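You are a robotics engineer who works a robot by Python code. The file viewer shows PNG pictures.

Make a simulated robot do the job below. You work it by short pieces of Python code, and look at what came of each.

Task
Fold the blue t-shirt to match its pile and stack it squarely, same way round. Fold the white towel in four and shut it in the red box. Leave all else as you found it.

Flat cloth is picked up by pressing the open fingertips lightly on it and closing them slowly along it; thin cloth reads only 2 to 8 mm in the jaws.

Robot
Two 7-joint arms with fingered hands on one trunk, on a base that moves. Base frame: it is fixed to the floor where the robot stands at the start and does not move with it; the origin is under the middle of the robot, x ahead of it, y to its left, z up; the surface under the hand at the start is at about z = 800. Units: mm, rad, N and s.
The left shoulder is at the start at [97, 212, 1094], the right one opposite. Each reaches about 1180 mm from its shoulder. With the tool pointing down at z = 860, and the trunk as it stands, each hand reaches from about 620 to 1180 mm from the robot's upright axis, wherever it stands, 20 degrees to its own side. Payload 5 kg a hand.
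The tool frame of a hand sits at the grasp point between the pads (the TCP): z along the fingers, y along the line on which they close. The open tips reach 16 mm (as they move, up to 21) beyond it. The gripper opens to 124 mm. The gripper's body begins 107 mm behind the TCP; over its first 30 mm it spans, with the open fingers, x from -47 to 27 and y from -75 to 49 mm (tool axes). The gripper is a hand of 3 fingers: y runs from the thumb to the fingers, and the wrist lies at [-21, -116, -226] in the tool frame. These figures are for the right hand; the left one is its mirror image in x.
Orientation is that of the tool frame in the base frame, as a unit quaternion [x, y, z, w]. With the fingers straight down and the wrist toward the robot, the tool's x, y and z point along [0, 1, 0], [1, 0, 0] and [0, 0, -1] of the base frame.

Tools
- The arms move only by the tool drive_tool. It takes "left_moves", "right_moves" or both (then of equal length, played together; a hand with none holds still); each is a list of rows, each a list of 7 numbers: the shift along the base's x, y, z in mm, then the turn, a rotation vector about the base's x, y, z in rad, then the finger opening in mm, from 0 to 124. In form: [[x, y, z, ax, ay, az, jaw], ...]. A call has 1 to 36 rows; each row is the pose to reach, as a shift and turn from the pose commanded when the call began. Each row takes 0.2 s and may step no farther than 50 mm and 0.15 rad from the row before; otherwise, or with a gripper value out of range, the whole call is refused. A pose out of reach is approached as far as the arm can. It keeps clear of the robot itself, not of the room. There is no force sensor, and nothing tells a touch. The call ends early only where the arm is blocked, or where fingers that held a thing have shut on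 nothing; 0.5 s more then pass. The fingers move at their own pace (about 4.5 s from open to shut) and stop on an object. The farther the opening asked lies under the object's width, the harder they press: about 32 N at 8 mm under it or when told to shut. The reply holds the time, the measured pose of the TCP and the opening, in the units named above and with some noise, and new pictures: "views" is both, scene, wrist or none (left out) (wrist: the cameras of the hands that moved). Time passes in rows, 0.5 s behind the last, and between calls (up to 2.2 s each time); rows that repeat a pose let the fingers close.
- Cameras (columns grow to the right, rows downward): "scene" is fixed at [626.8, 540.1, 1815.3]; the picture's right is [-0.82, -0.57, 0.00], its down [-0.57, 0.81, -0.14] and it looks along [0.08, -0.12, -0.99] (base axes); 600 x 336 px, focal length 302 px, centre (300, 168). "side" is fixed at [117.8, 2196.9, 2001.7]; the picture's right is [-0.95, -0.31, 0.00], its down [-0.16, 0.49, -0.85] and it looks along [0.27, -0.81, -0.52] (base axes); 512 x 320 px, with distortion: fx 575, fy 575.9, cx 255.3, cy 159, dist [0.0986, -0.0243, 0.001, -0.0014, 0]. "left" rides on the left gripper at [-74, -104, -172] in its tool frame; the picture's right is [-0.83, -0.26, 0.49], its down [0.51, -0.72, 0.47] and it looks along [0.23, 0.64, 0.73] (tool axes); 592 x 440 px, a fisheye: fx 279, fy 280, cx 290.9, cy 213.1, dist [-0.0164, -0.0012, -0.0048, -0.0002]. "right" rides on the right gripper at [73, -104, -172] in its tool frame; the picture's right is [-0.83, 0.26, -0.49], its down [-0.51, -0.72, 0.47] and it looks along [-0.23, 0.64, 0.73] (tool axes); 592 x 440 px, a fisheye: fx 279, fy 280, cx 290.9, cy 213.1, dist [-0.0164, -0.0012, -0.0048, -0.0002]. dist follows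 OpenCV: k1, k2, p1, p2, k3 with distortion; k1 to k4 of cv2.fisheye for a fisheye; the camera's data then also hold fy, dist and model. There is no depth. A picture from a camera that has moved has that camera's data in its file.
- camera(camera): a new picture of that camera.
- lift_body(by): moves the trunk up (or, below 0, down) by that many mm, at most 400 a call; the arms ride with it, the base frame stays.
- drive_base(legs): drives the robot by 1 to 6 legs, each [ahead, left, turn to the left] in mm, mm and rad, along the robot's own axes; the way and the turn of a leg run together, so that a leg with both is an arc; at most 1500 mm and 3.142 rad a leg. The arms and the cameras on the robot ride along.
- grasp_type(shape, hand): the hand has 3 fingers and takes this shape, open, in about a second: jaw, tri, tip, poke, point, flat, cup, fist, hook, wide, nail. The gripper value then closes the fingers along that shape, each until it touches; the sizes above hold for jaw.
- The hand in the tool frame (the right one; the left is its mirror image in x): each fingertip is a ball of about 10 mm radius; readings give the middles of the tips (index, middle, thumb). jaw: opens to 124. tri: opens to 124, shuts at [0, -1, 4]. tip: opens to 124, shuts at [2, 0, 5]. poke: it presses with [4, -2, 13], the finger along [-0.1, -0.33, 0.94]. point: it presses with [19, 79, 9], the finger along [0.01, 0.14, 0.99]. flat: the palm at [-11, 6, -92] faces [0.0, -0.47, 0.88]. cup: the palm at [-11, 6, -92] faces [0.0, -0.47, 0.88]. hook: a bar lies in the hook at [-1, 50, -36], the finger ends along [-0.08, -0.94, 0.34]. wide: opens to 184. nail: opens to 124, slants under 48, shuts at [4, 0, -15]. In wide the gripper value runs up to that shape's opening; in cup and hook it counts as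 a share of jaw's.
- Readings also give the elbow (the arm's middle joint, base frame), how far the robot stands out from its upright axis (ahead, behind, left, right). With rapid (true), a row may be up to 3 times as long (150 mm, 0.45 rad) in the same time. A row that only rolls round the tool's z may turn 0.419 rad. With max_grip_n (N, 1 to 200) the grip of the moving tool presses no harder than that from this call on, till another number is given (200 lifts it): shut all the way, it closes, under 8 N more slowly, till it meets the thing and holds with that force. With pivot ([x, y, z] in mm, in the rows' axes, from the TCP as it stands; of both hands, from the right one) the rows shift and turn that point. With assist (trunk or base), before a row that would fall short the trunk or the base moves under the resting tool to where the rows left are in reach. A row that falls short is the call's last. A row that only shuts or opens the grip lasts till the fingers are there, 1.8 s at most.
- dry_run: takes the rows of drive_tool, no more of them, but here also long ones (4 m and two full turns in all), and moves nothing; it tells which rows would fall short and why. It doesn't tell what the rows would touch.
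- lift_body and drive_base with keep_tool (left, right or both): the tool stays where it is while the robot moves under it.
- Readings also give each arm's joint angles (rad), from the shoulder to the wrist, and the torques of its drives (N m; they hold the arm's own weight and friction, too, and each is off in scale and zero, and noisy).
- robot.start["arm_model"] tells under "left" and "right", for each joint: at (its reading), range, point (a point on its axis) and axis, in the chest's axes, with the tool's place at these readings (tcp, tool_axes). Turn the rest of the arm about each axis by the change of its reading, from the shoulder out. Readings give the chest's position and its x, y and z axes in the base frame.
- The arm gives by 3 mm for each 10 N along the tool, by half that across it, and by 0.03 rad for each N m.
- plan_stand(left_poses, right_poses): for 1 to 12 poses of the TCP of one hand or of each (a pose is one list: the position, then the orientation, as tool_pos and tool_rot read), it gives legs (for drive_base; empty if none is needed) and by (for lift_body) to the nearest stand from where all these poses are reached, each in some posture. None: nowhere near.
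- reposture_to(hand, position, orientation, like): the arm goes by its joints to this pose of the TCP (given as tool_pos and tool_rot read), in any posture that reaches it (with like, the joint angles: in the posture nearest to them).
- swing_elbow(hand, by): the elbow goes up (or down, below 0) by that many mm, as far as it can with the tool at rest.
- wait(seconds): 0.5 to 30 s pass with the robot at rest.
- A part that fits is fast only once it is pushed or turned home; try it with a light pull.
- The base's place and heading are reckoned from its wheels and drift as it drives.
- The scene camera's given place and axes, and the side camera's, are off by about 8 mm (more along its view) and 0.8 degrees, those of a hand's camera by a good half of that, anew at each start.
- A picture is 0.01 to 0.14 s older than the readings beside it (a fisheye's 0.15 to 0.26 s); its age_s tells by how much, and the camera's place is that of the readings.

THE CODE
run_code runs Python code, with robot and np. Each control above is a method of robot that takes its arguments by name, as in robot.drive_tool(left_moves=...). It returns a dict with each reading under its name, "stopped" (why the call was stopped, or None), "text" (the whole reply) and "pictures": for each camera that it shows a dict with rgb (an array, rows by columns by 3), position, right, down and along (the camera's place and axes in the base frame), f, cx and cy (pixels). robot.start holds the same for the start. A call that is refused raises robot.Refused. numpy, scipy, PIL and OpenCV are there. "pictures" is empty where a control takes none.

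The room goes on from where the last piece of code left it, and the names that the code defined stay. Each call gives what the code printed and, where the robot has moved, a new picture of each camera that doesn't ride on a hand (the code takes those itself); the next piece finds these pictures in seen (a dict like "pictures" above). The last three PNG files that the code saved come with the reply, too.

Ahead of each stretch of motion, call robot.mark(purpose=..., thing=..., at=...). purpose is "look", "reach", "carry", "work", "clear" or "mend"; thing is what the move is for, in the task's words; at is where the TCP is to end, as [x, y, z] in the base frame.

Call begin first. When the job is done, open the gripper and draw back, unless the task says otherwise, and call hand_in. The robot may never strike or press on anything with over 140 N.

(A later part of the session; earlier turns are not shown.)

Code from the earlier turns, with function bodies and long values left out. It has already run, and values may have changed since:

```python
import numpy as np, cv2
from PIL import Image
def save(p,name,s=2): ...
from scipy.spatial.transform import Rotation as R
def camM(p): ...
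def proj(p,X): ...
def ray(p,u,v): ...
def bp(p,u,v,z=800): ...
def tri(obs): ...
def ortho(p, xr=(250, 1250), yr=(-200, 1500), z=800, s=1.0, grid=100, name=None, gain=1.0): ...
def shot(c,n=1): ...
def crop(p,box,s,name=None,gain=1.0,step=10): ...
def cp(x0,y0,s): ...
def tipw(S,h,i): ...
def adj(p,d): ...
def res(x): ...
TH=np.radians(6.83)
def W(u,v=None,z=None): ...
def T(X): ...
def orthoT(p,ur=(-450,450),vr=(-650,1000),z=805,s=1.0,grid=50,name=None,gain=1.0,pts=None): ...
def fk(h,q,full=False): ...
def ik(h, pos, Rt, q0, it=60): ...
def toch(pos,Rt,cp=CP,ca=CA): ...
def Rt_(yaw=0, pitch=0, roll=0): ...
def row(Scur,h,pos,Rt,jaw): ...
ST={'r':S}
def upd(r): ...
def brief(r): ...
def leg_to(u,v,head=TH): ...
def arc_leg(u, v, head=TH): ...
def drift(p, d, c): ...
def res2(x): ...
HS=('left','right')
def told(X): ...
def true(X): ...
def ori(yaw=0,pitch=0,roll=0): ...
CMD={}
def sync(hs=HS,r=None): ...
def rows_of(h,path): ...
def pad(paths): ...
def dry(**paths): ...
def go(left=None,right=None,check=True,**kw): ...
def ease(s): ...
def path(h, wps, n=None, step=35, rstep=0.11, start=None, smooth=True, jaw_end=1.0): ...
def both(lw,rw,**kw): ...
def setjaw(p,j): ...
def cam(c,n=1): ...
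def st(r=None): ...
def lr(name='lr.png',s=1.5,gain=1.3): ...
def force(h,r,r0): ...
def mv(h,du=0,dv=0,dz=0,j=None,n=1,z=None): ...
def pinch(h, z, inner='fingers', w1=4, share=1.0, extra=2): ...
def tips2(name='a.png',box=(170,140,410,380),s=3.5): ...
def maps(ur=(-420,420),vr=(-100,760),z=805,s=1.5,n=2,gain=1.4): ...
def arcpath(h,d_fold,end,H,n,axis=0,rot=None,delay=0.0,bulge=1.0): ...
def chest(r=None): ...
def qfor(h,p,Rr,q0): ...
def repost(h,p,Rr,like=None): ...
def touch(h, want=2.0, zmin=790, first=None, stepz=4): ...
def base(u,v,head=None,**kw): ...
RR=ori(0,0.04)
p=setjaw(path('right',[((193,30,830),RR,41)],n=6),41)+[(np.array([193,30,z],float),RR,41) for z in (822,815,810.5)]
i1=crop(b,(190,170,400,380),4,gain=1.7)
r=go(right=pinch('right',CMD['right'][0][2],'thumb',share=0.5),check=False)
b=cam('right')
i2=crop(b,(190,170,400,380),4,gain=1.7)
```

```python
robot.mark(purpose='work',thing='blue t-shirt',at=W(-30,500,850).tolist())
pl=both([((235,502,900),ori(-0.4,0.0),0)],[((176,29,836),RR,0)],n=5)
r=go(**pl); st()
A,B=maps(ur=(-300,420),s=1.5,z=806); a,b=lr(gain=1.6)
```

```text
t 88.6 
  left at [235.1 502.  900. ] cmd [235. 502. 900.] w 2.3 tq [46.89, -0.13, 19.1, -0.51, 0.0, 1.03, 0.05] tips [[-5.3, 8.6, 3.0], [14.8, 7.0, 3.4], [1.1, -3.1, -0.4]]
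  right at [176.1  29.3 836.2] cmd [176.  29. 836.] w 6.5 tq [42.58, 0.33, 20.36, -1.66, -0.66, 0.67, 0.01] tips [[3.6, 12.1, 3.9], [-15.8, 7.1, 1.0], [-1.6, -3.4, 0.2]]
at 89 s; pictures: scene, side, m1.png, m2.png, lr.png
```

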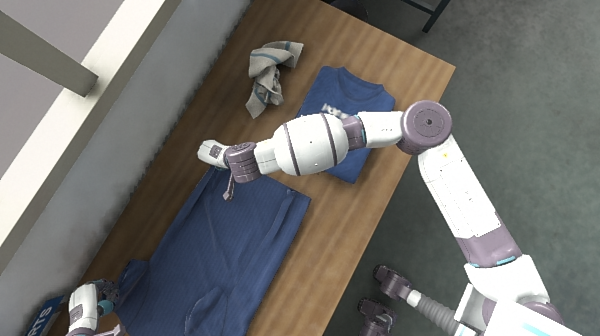

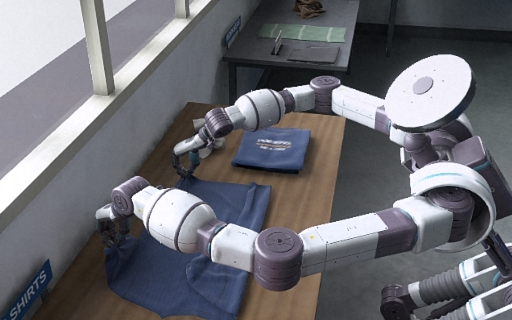

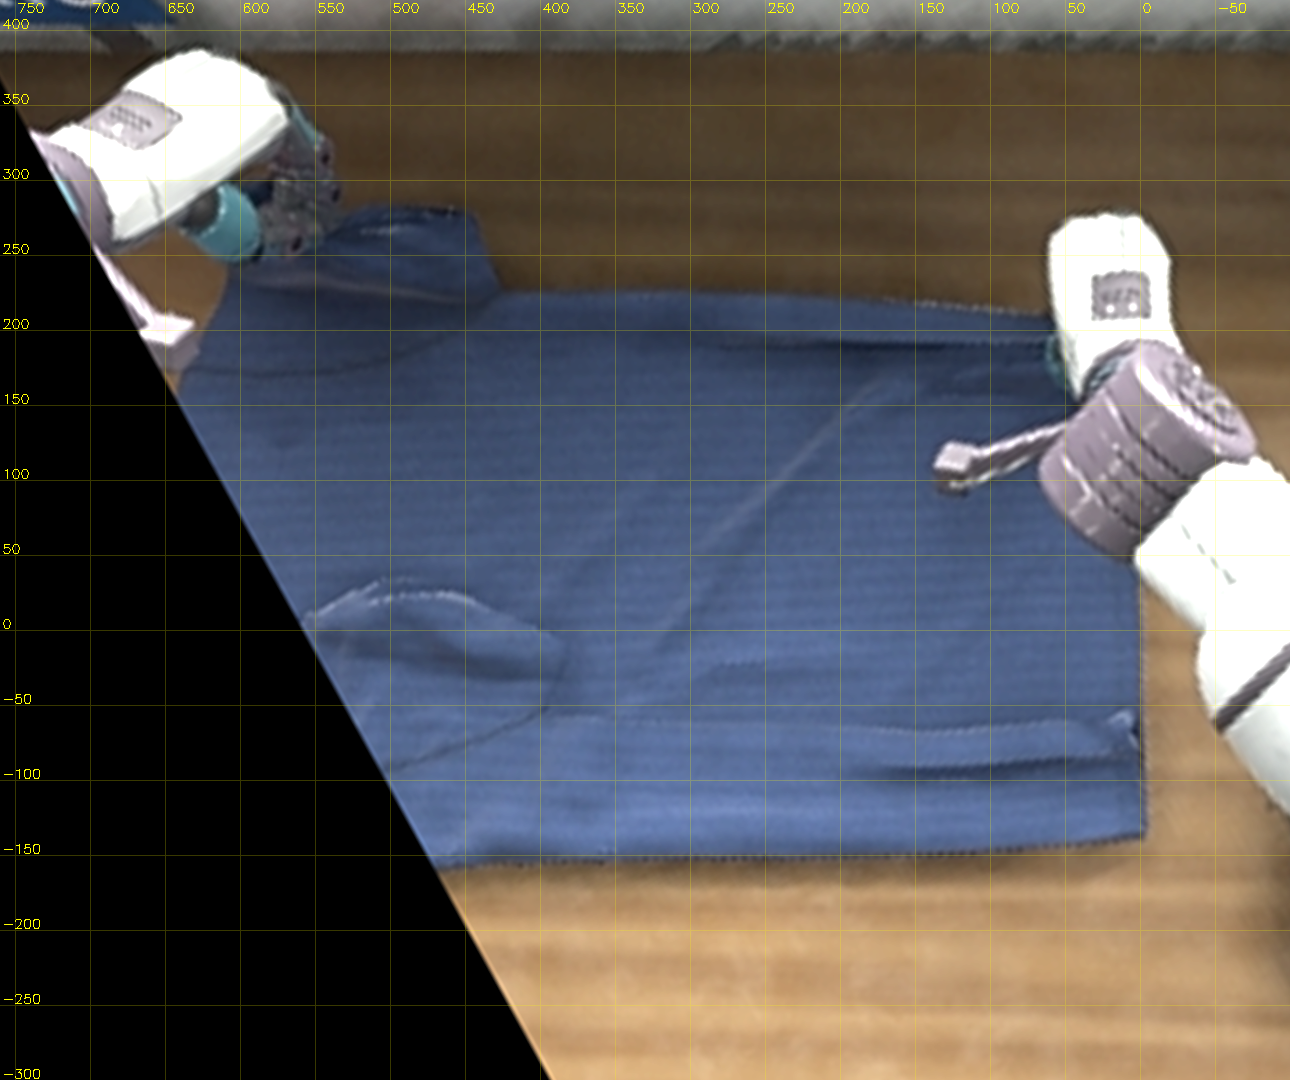

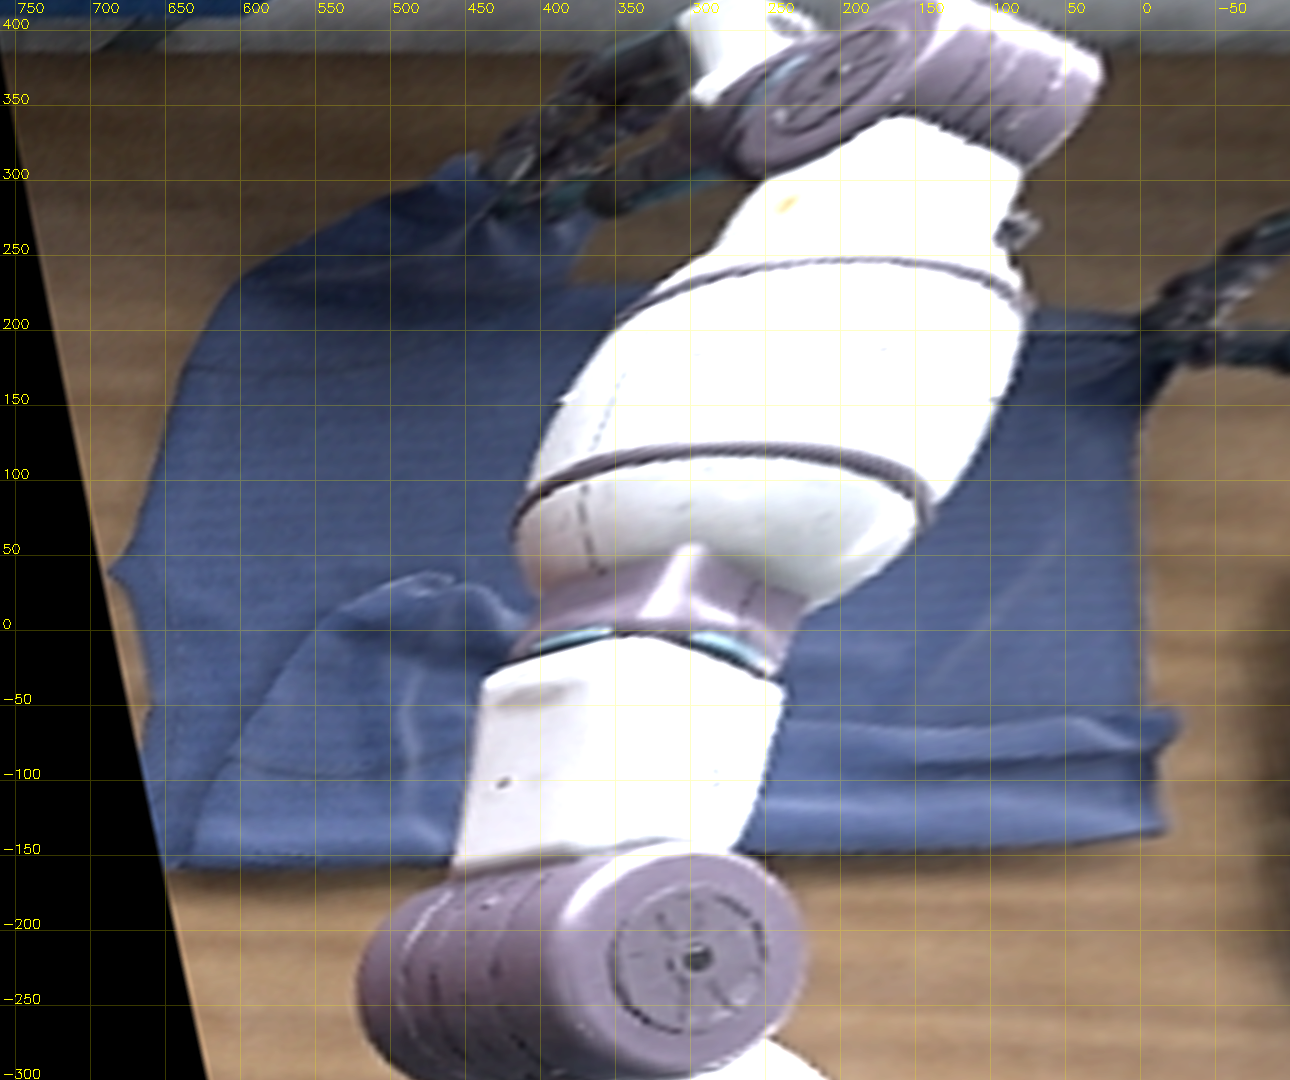

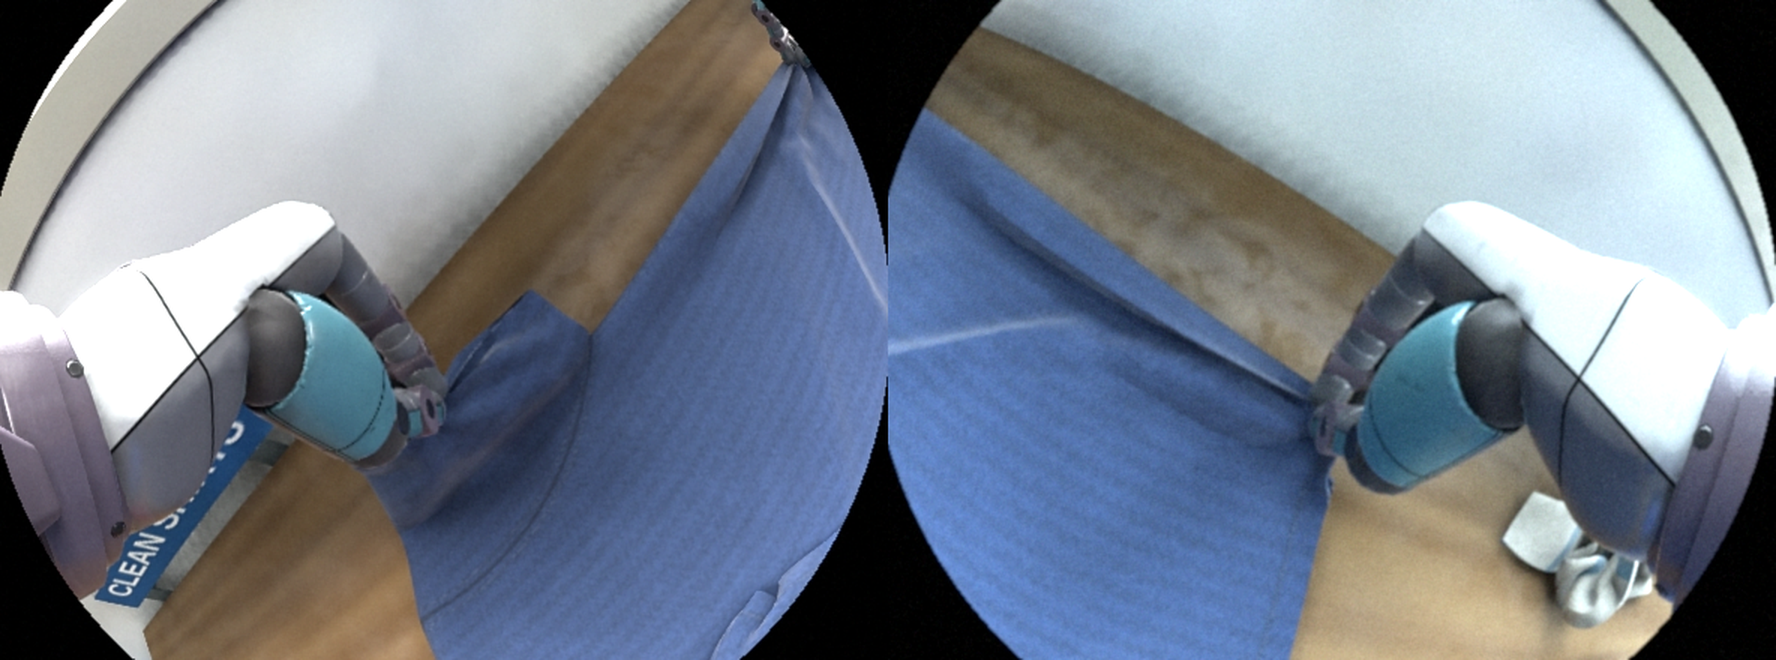

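```python
Re=ori(0,0.3)
pl=both([((178,496,958),ori(-0.3,0.05),0),((118,490,990),ori(-0.1,0.12),0),((35,487,930),ori(0.1,0.22),0),((-52,486,864),ori(0.2,0.3),0)],
        [((158,28,858),ori(0,0.1),0),((130,27,864),ori(0,0.2),0),((98,26,846),Re,0)],step=26)
r=go(**pl); st()
A,B=maps(ur=(-300,300),s=1.7,z=810); a,b=lr(gain=1.5)
```

```text
t 92.9 
  left at [-52.2 486.6 864.4] cmd [-52. 486. 864.] w 2.3 tq [26.22, 0.92, 18.62, -0.66, -1.56, -0.05, 0.17] tips [[-5.3, 8.6, 3.0], [14.8, 8.6, 4.8], [1.1, -3.1, -0.4]]
  right at [ 97.8  26.  845.8] cmd [ 98.  26. 846.] w 6.5 tq [34.67, 2.1, 20.34, -0.82, -1.21, 0.52, -0.01] tips [[3.6, 12.1, 3.9], [-15.8, 7.1, 1.0], [0.1, -4.5, 0.4]]
at 93 s; pictures: scene, side, m1.png, m2.png, lr.png
```

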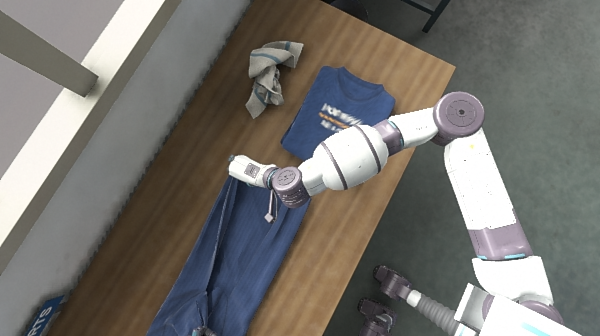

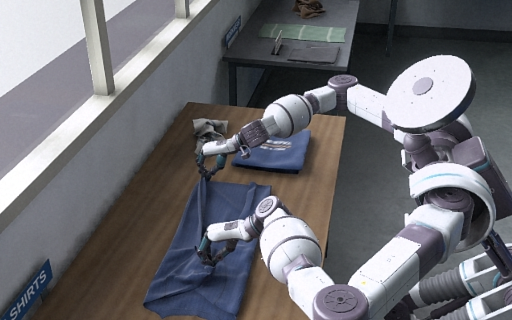

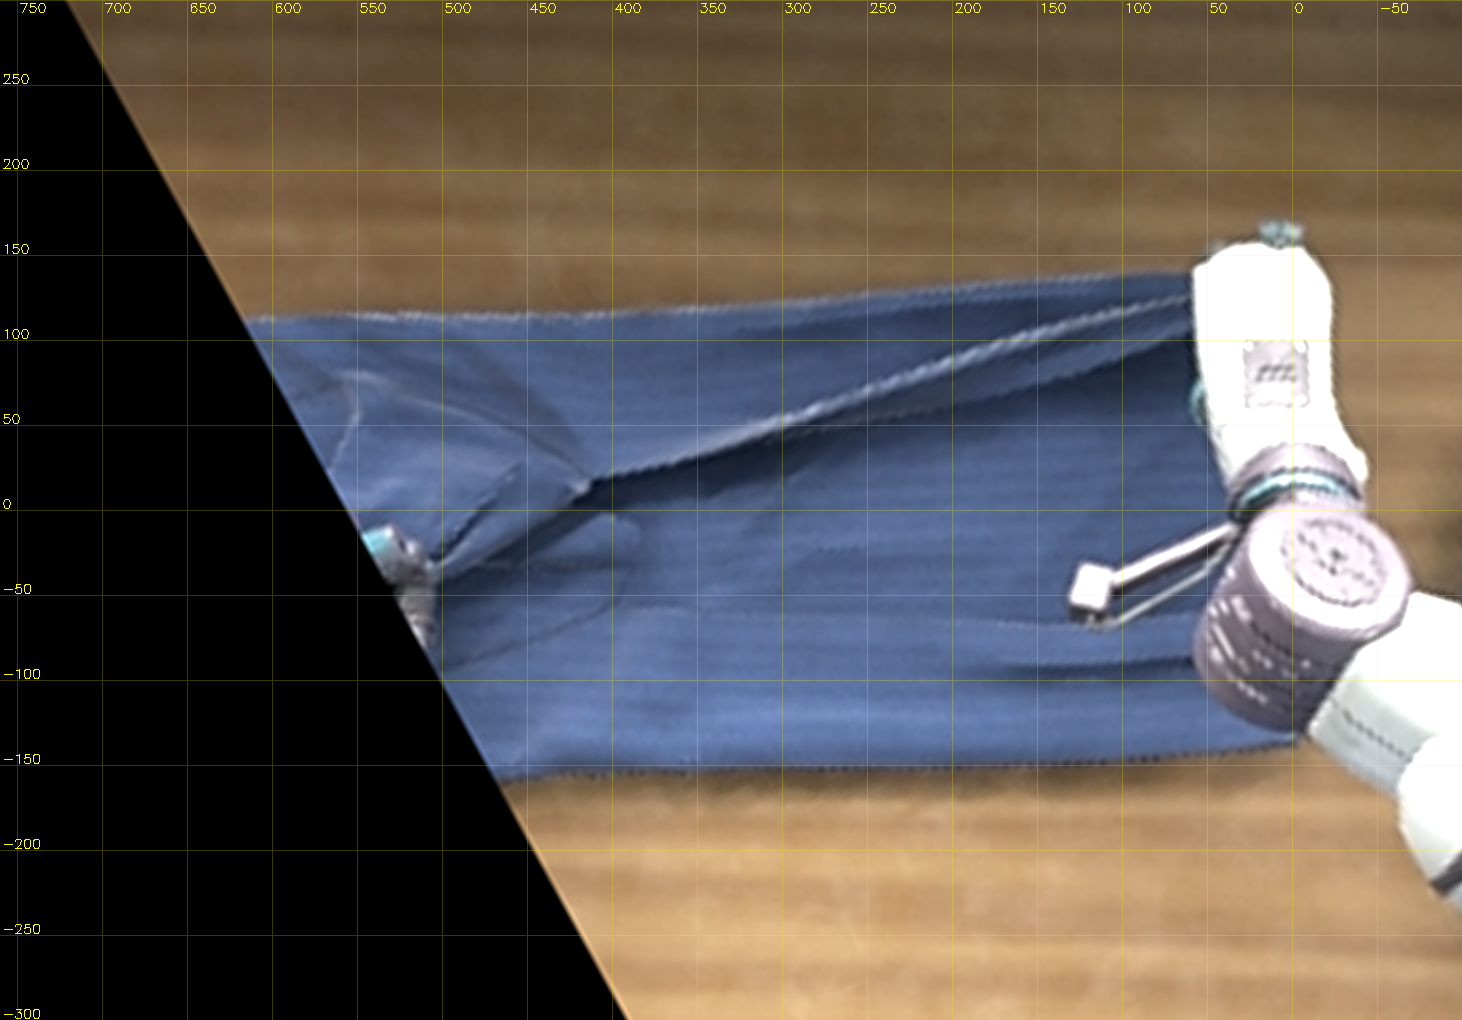

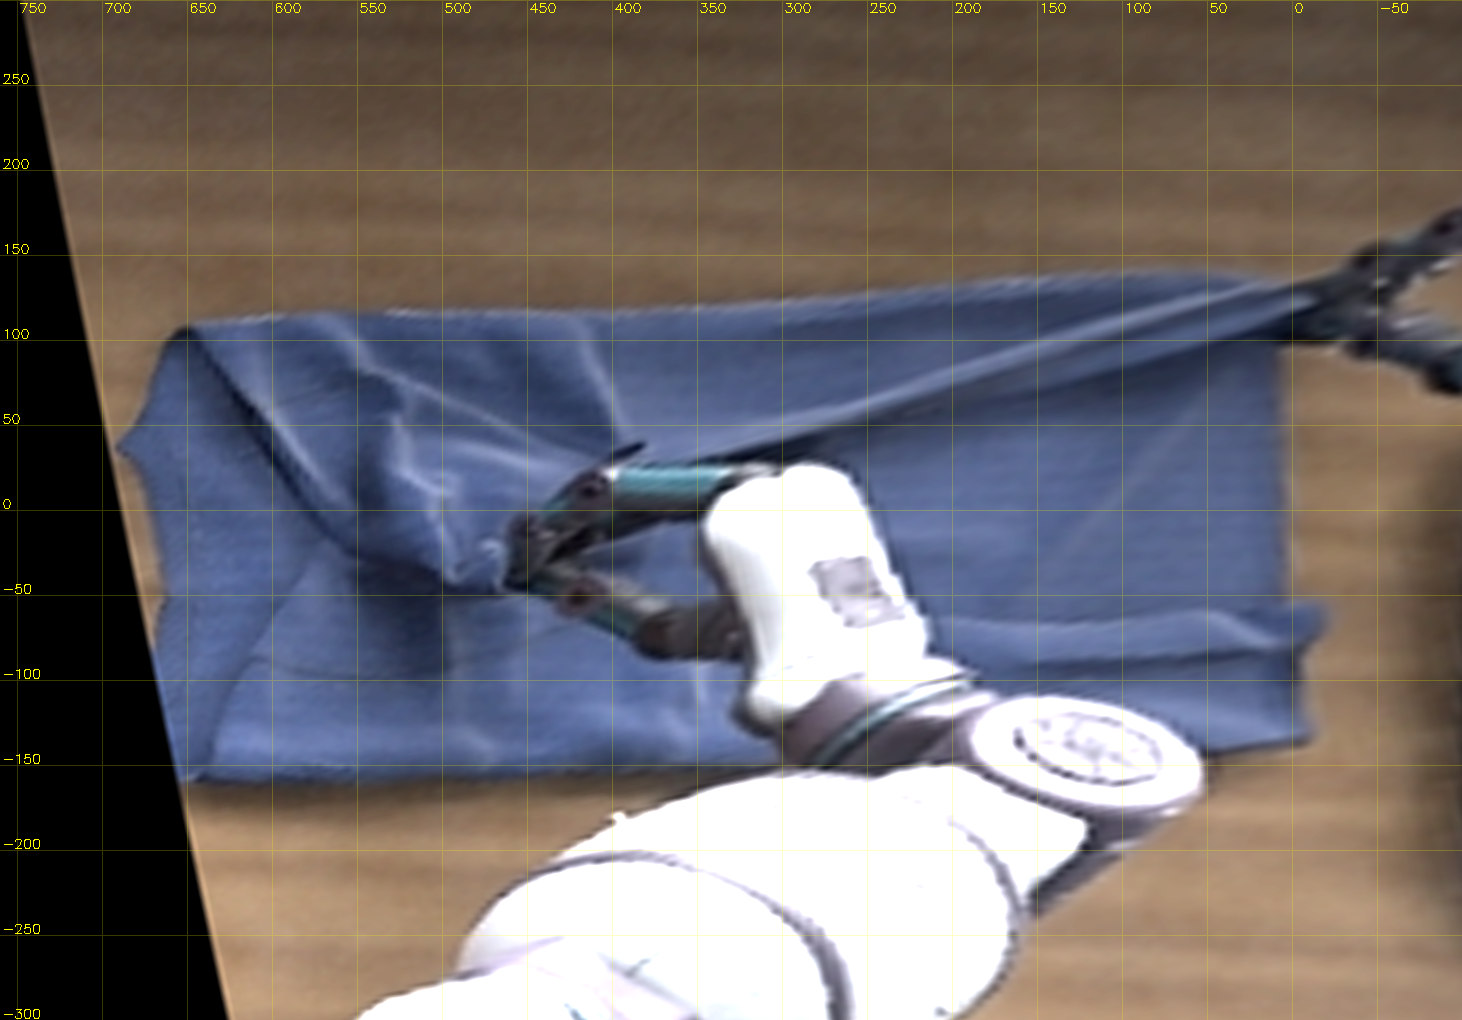

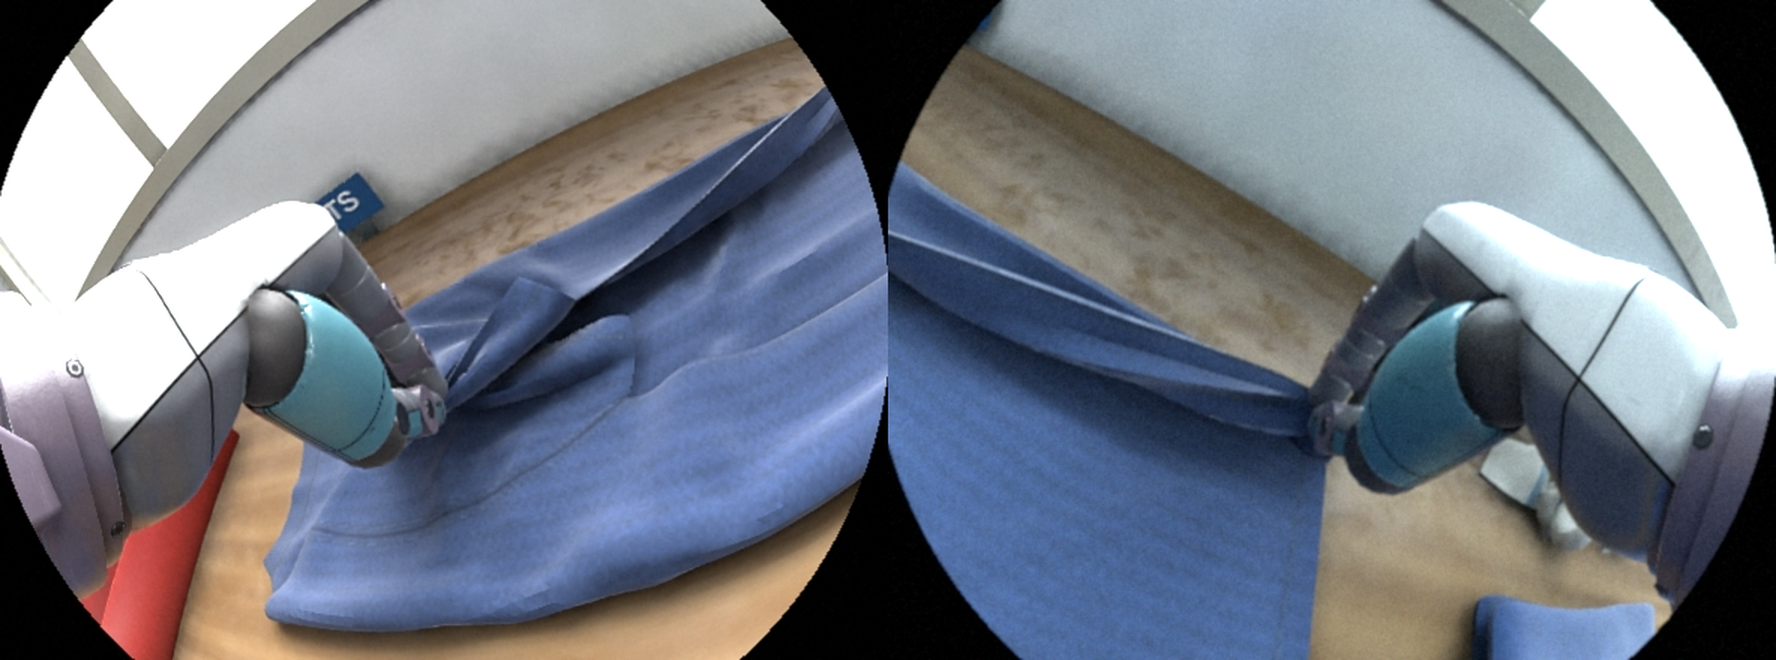

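```python
RLe=ori(0.2,0.3)
pl=both([((-64,486,850),RLe,0)],[((86,26,833),Re,0)],n=3)
for h in HS:
    q=pl[h][-1]; pl[h]+=[(q[0],q[1],26)]*1
r=go(**pl,check=False); st()
a,b=tips2(box=(150,140,450,400),s=3)
```

```text
t 94.9 
  left at [-63.6 486.  850.1] cmd [-64. 486. 850.] w 26.6 tq [25.96, 1.47, 18.21, 0.45, -1.68, 0.21, 0.37] tips [[-8.0, 22.1, 5.0], [15.6, 23.5, 4.9], [-0.2, -23.7, 3.6]]
  right at [ 85.9  26.1 832.6] cmd [ 86.  26. 833.] w 26.6 tq [34.51, 1.33, 20.82, -0.22, -1.11, 0.34, 0.1] tips [[8.1, 23.5, 5.6], [-15.9, 22.6, 4.6], [0.2, -23.6, 4.0]]
at 95 s; pictures: scene, side, a.png
```

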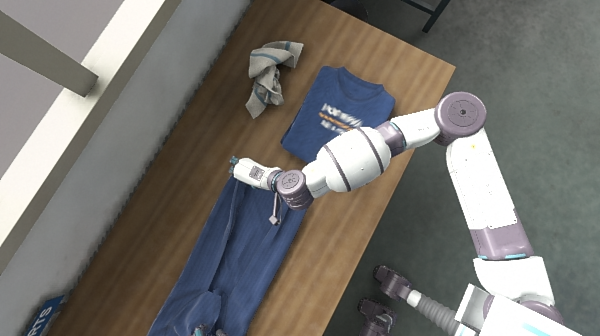

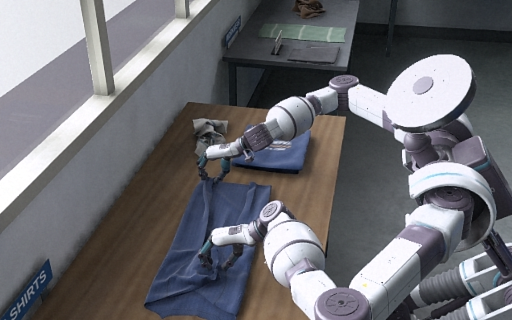

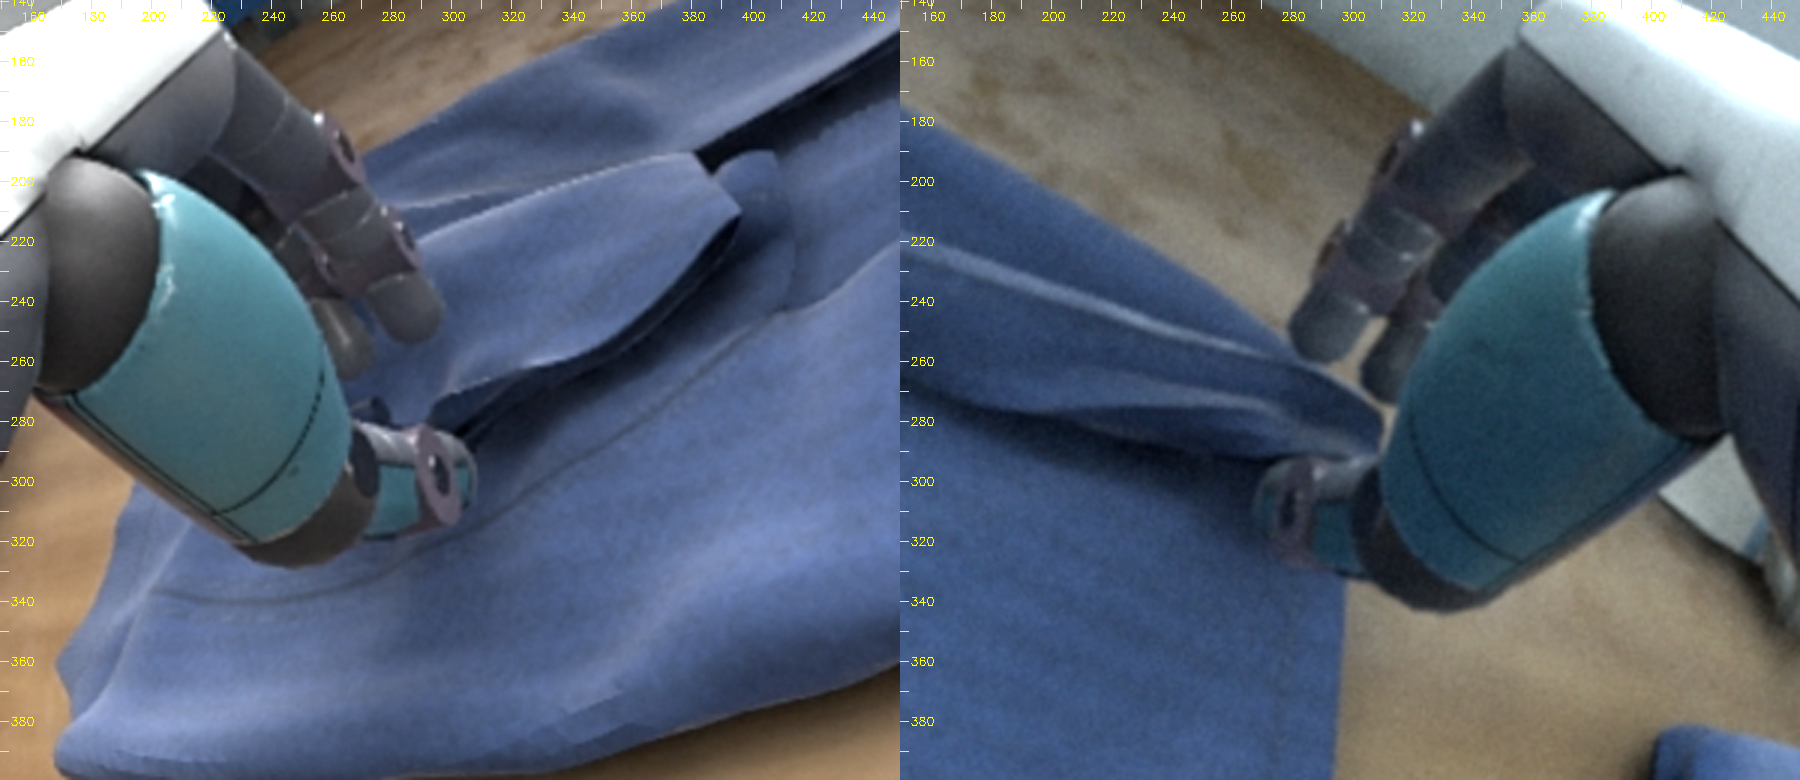

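```python
pl=both([((-72,482,880),RLe,50),((-60,460,935),ori(0,0.2),50)],
        [((70,30,831),ori(0,0.05),30),((32,32,831),ori(0,-0.12),30),((12,30,850),ori(0,-0.1),40),((-10,20,915),ori(0.1,0),50)],step=18)
robot.mark(purpose='clear',thing='blue t-shirt',at=W(-10,20,915).tolist())
r=go(**pl); st()
A,B=maps(ur=(-300,300),s=1.7,z=810); a,b=lr(gain=1.5)
```

```text
t 98.2 
  left at [-59.8 459.9 934.6] cmd [-60. 460. 935.] w 49.0 tq [28.3, -2.32, 19.44, -2.77, -1.4, 0.46, 0.26] tips [[-7.9, 34.6, 5.5], [16.4, 35.4, 5.2], [0.0, -36.0, 4.5]]
  right at [-10.7  20.4 914.8] cmd [-10.  20. 915.] w 49.0 tq [30.5, -1.5, 20.23, -2.72, -0.82, 0.77, -0.03] tips [[8.9, 33.4, 5.0], [-15.6, 35.7, 5.2], [-0.1, -35.5, 2.9]]
at 98 s; pictures: scene, side, m1.png, m2.png, lr.png
```

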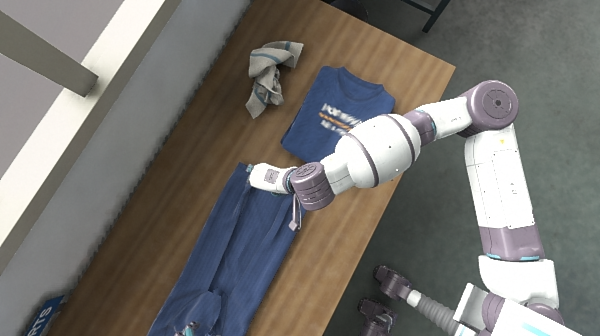

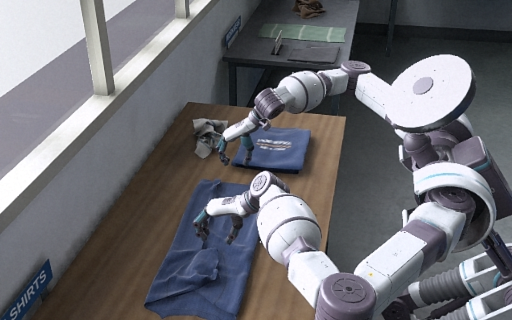

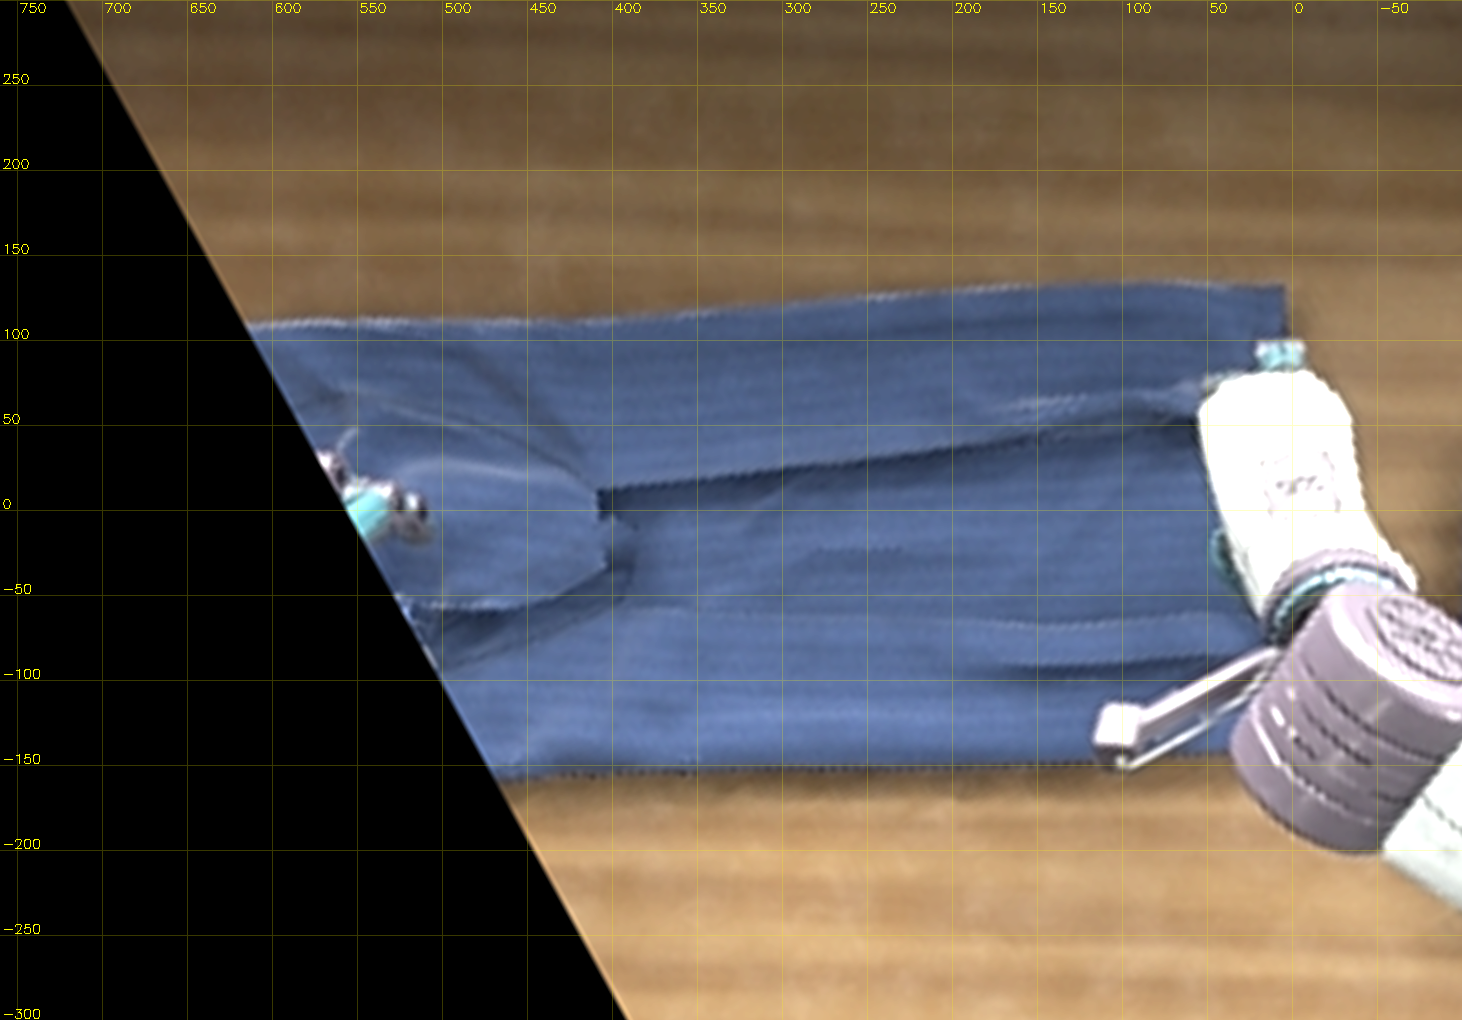

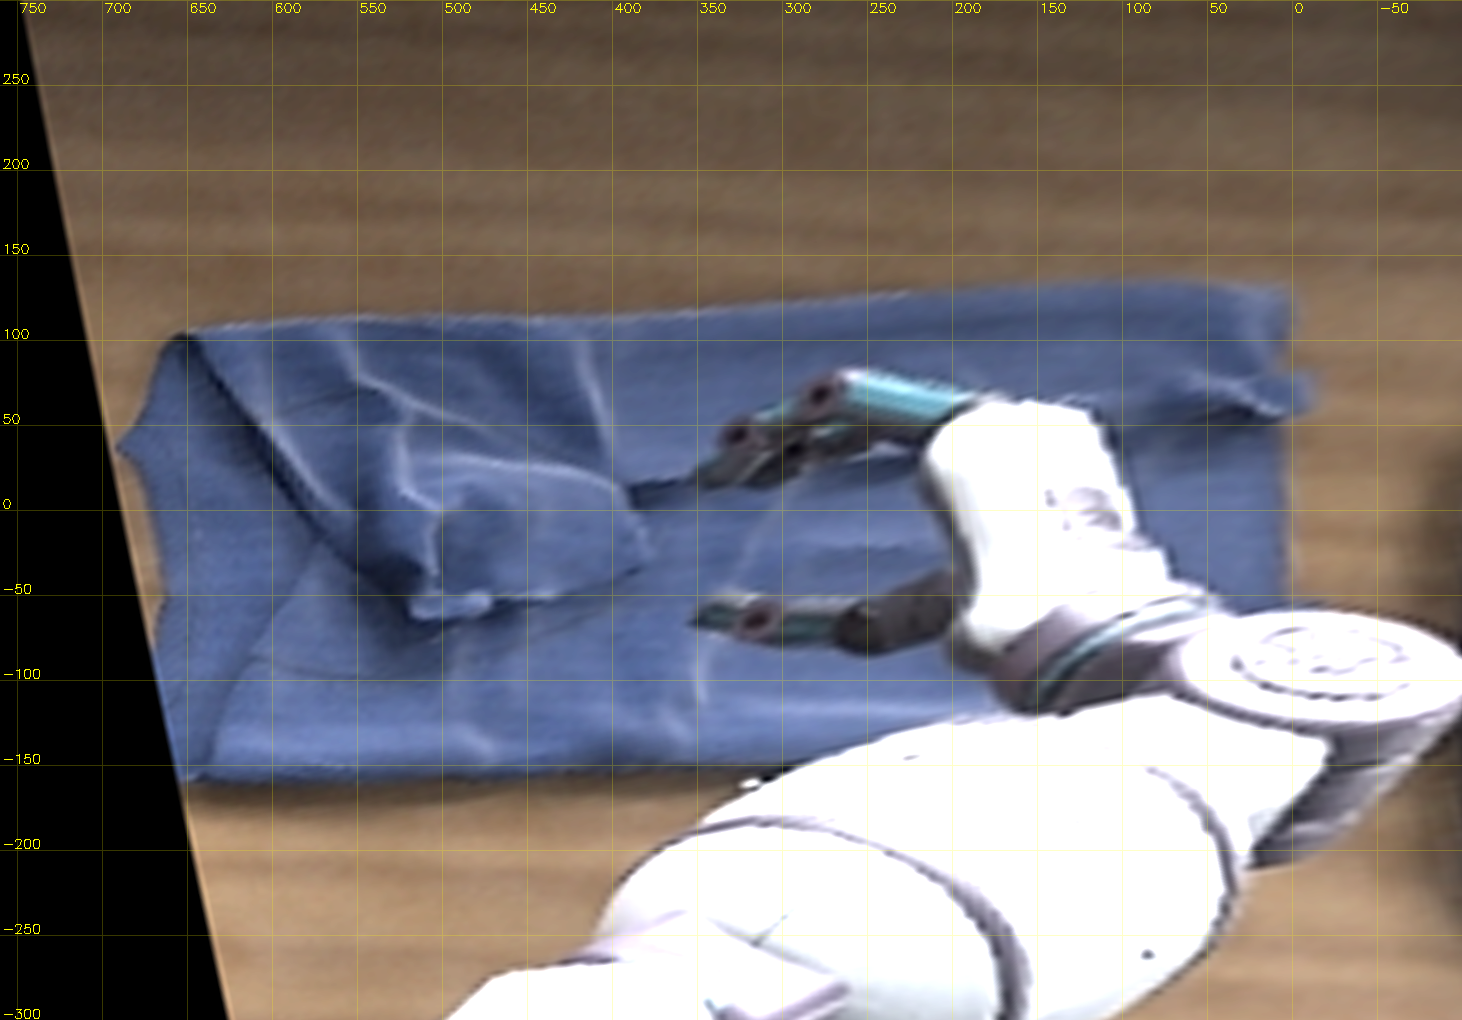

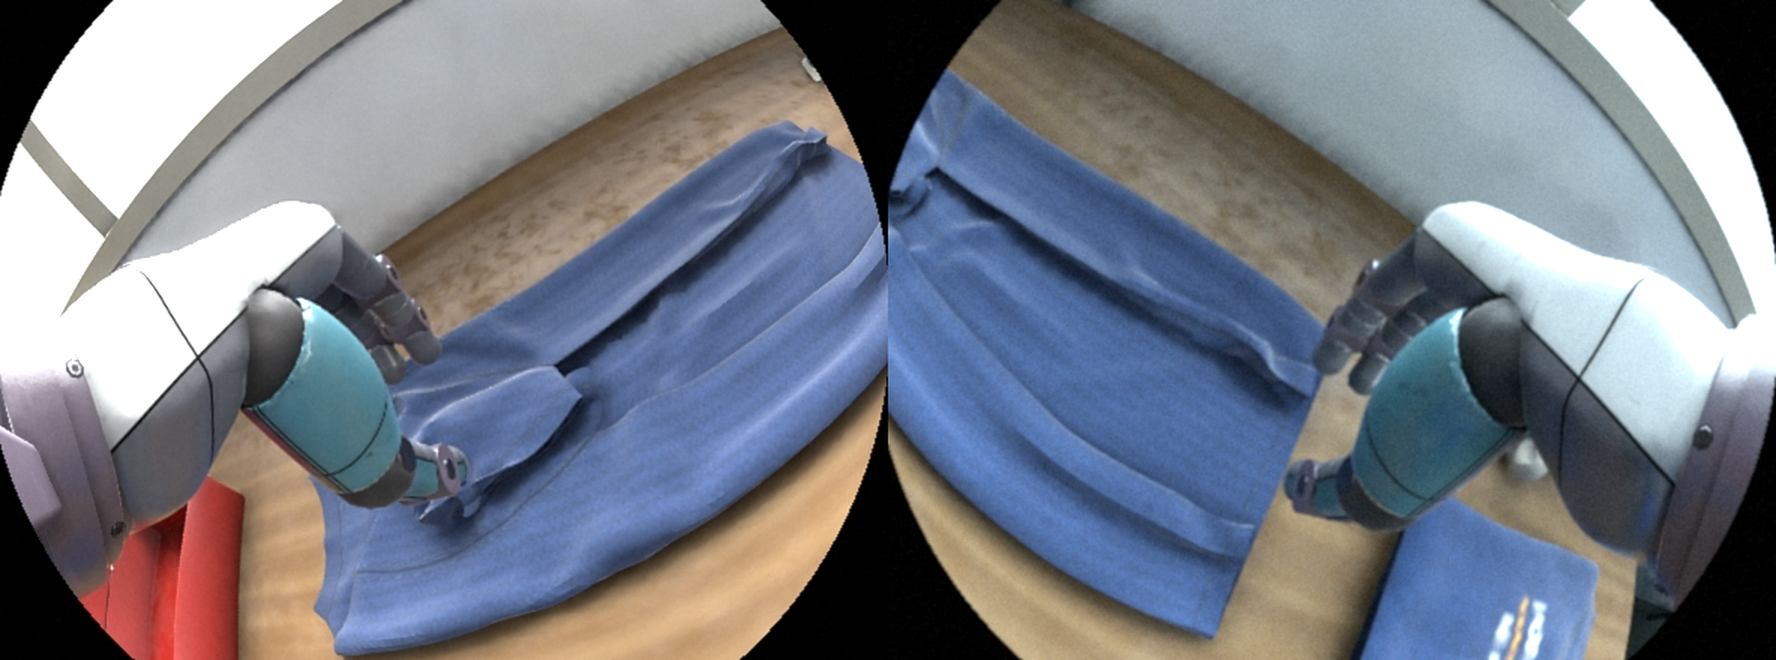

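```python
def virt(path_,ub,vb,dh=0.0):
    x,y,a=ST['r']['robot x, y, heading']; c=true([x,y,0]); Rz=R.from_rotvec([0,0,a-(TH+dh)]); b0=W(ub,vb,0)
    return [(T(Rz.apply(W(np.array(p,float))-b0)+c),Rz*Rr,j) for p,Rr,j in path_]
def dry_at(ub,vb,dh=0.0,**paths):
    paths=pad(paths)
    r=robot.dry_run(**{h+'_moves':rows_of(h,virt(p,ub,vb,dh)) for h,p in paths.items()})
    t=[l for l in r['text'].split('\n') if 'fingertips' not in l]
    print((ub,vb,dh),t); return 'every row is in reach' in r['text']
YL=ori(-0.8,0); YR=ori(0.8,0)
dragL=[((110,25,900),YL,40),((110,25,820),YL,40),((85,-90,900),YL,0),((50,-250,900),YL,0),((15,-405,860),YL,0)]
dragR=[((-110,25,900),YR,40),((-110,25,820),YR,40),((-135,-90,900),YR,0),((-170,-250,900),YR,0),((-205,-405,860),YR,0)]
foldL=[((-205,215,900),YL,40),((-205,215,820),YL,40),((-205,60,980),YL,0),((-205,-100,1120),YL,0),((-205,-250,1000),YL,0),((-205,-405,880),YL,0)]
foldR=[((15,215,900),YR,40),((15,215,820),YR,40),((15,60,980),YR,0),((15,-100,1120),YR,0),((15,-250,1000),YR,0),((15,-405,880),YR,0)]
for ub,vb in [(-850,-150),(-800,-150),(-850,-220),(-900,-200)]:
    dry_at(ub,vb,left=dragL,right=dragR)
print()
for ub,vb in [(-850,-100),(-800,-100),(-850,-50),(-900,-100)]:
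    dry_at(ub,vb,left=foldL,right=foldR)
```

```text
(-850, -150, 0.0) ['every row is in reach']
(-800, -150, 0.0) ['every row is in reach']
(-850, -220, 0.0) ['every row is in reach']
(-900, -200, 0.0) ['every row is in reach']

(-850, -100, 0.0) ['every row is in reach']
(-800, -100, 0.0) ['every row is in reach']
(-850, -50, 0.0) ['every row is in reach']
(-900, -100, 0.0) ['every row is in reach']
at 98 s; pictures: scene, side
```

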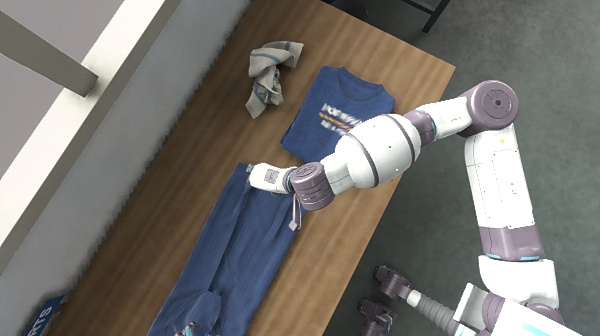

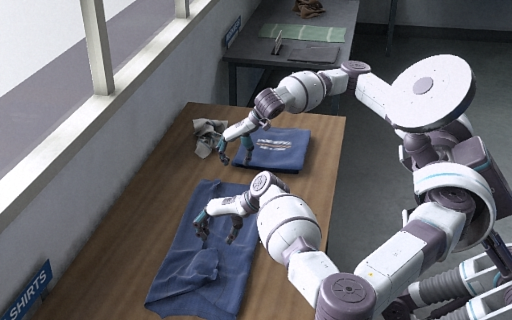

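```python
YL=ori(-1.0,0.04); YR=ori(1.0,0.04)
ok=dry_at(-850,-120,left=[(p,YL,j) for p,_,j in dragL],right=[(p,YR,j) for p,_,j in dragR])
if ok:
    robot.mark(purpose='reach',thing='blue t-shirt',at=W(94,48,826).tolist())
    r=base(-850,-120,TH); st()
    pl=both([((60,75,915),ori(-0.7,0.08),48),((94,48,885),YL,48),((94,48,858),YL,48)],[((-106,-60,905),ori(0.6,0.04),48),((-106,38,880),YR,48),((-106,38,850),YR,48)],step=38,rstep=0.12)
    r=go(**pl); st()
    a=cam('left',2);b=cam('right',2);A=cam('scene',2)
    i1=orthoT(a,(-20,200),(-60,200),z=813,s=3,gain=1.5,pts=[T(true(tipw(r,'left',i))) for i in range(3)]);i2=orthoT(b,(-200,20),(-60,200),z=805,s=3,gain=1.5,pts=[T(true(tipw(r,'right',i))) for i in range(3)])
    Image.fromarray(np.hstack([i1,i2])).save('a.png'); lr()
```

```text
(-850, -120, 0.0) ['every row is in reach']
base [-849. -125.    0.] 0.13 None
t 101.8 
  left at [-132.    85.7  934.8] cmd [-132.    85.7  934.8] w 49.0 tq [27.27, -1.27, 19.21, -1.98, -1.27, 0.48, 0.3] tips [[-7.9, 34.6, 5.5], [16.4, 35.4, 5.2], [0.0, -36.0, 4.5]]
  right at [ -90.3 -354.6  914.8] cmd [ -90.3 -354.6  914.8] w 49.4 tq [31.4, -2.22, 19.87, -2.44, -0.75, 0.66, 0.09] tips [[8.9, 33.4, 5.0], [-15.6, 35.7, 5.2], [-0.1, -35.5, 2.9]]
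t 105.3 
  left at [ 93.8  48.7 858.3] cmd [ 94.  48. 858.] w 48.3 tq [44.51, 1.89, 18.76, 0.27, 0.59, 0.77, 0.35] tips [[-8.2, 32.5, 5.0], [15.3, 33.5, 4.9], [0.0, -34.7, 3.9]]
  right at [-106.2   38.8  850.5] cmd [-106.   38.  850.] w 48.3 tq [41.78, -0.95, 21.31, -1.01, -0.28, 1.1, 0.11] tips [[8.9, 33.4, 5.0], [-16.2, 33.9, 4.4], [-0.1, -35.5, 2.9]]
at 105 s; pictures: scene, side, a.png, lr.png
```

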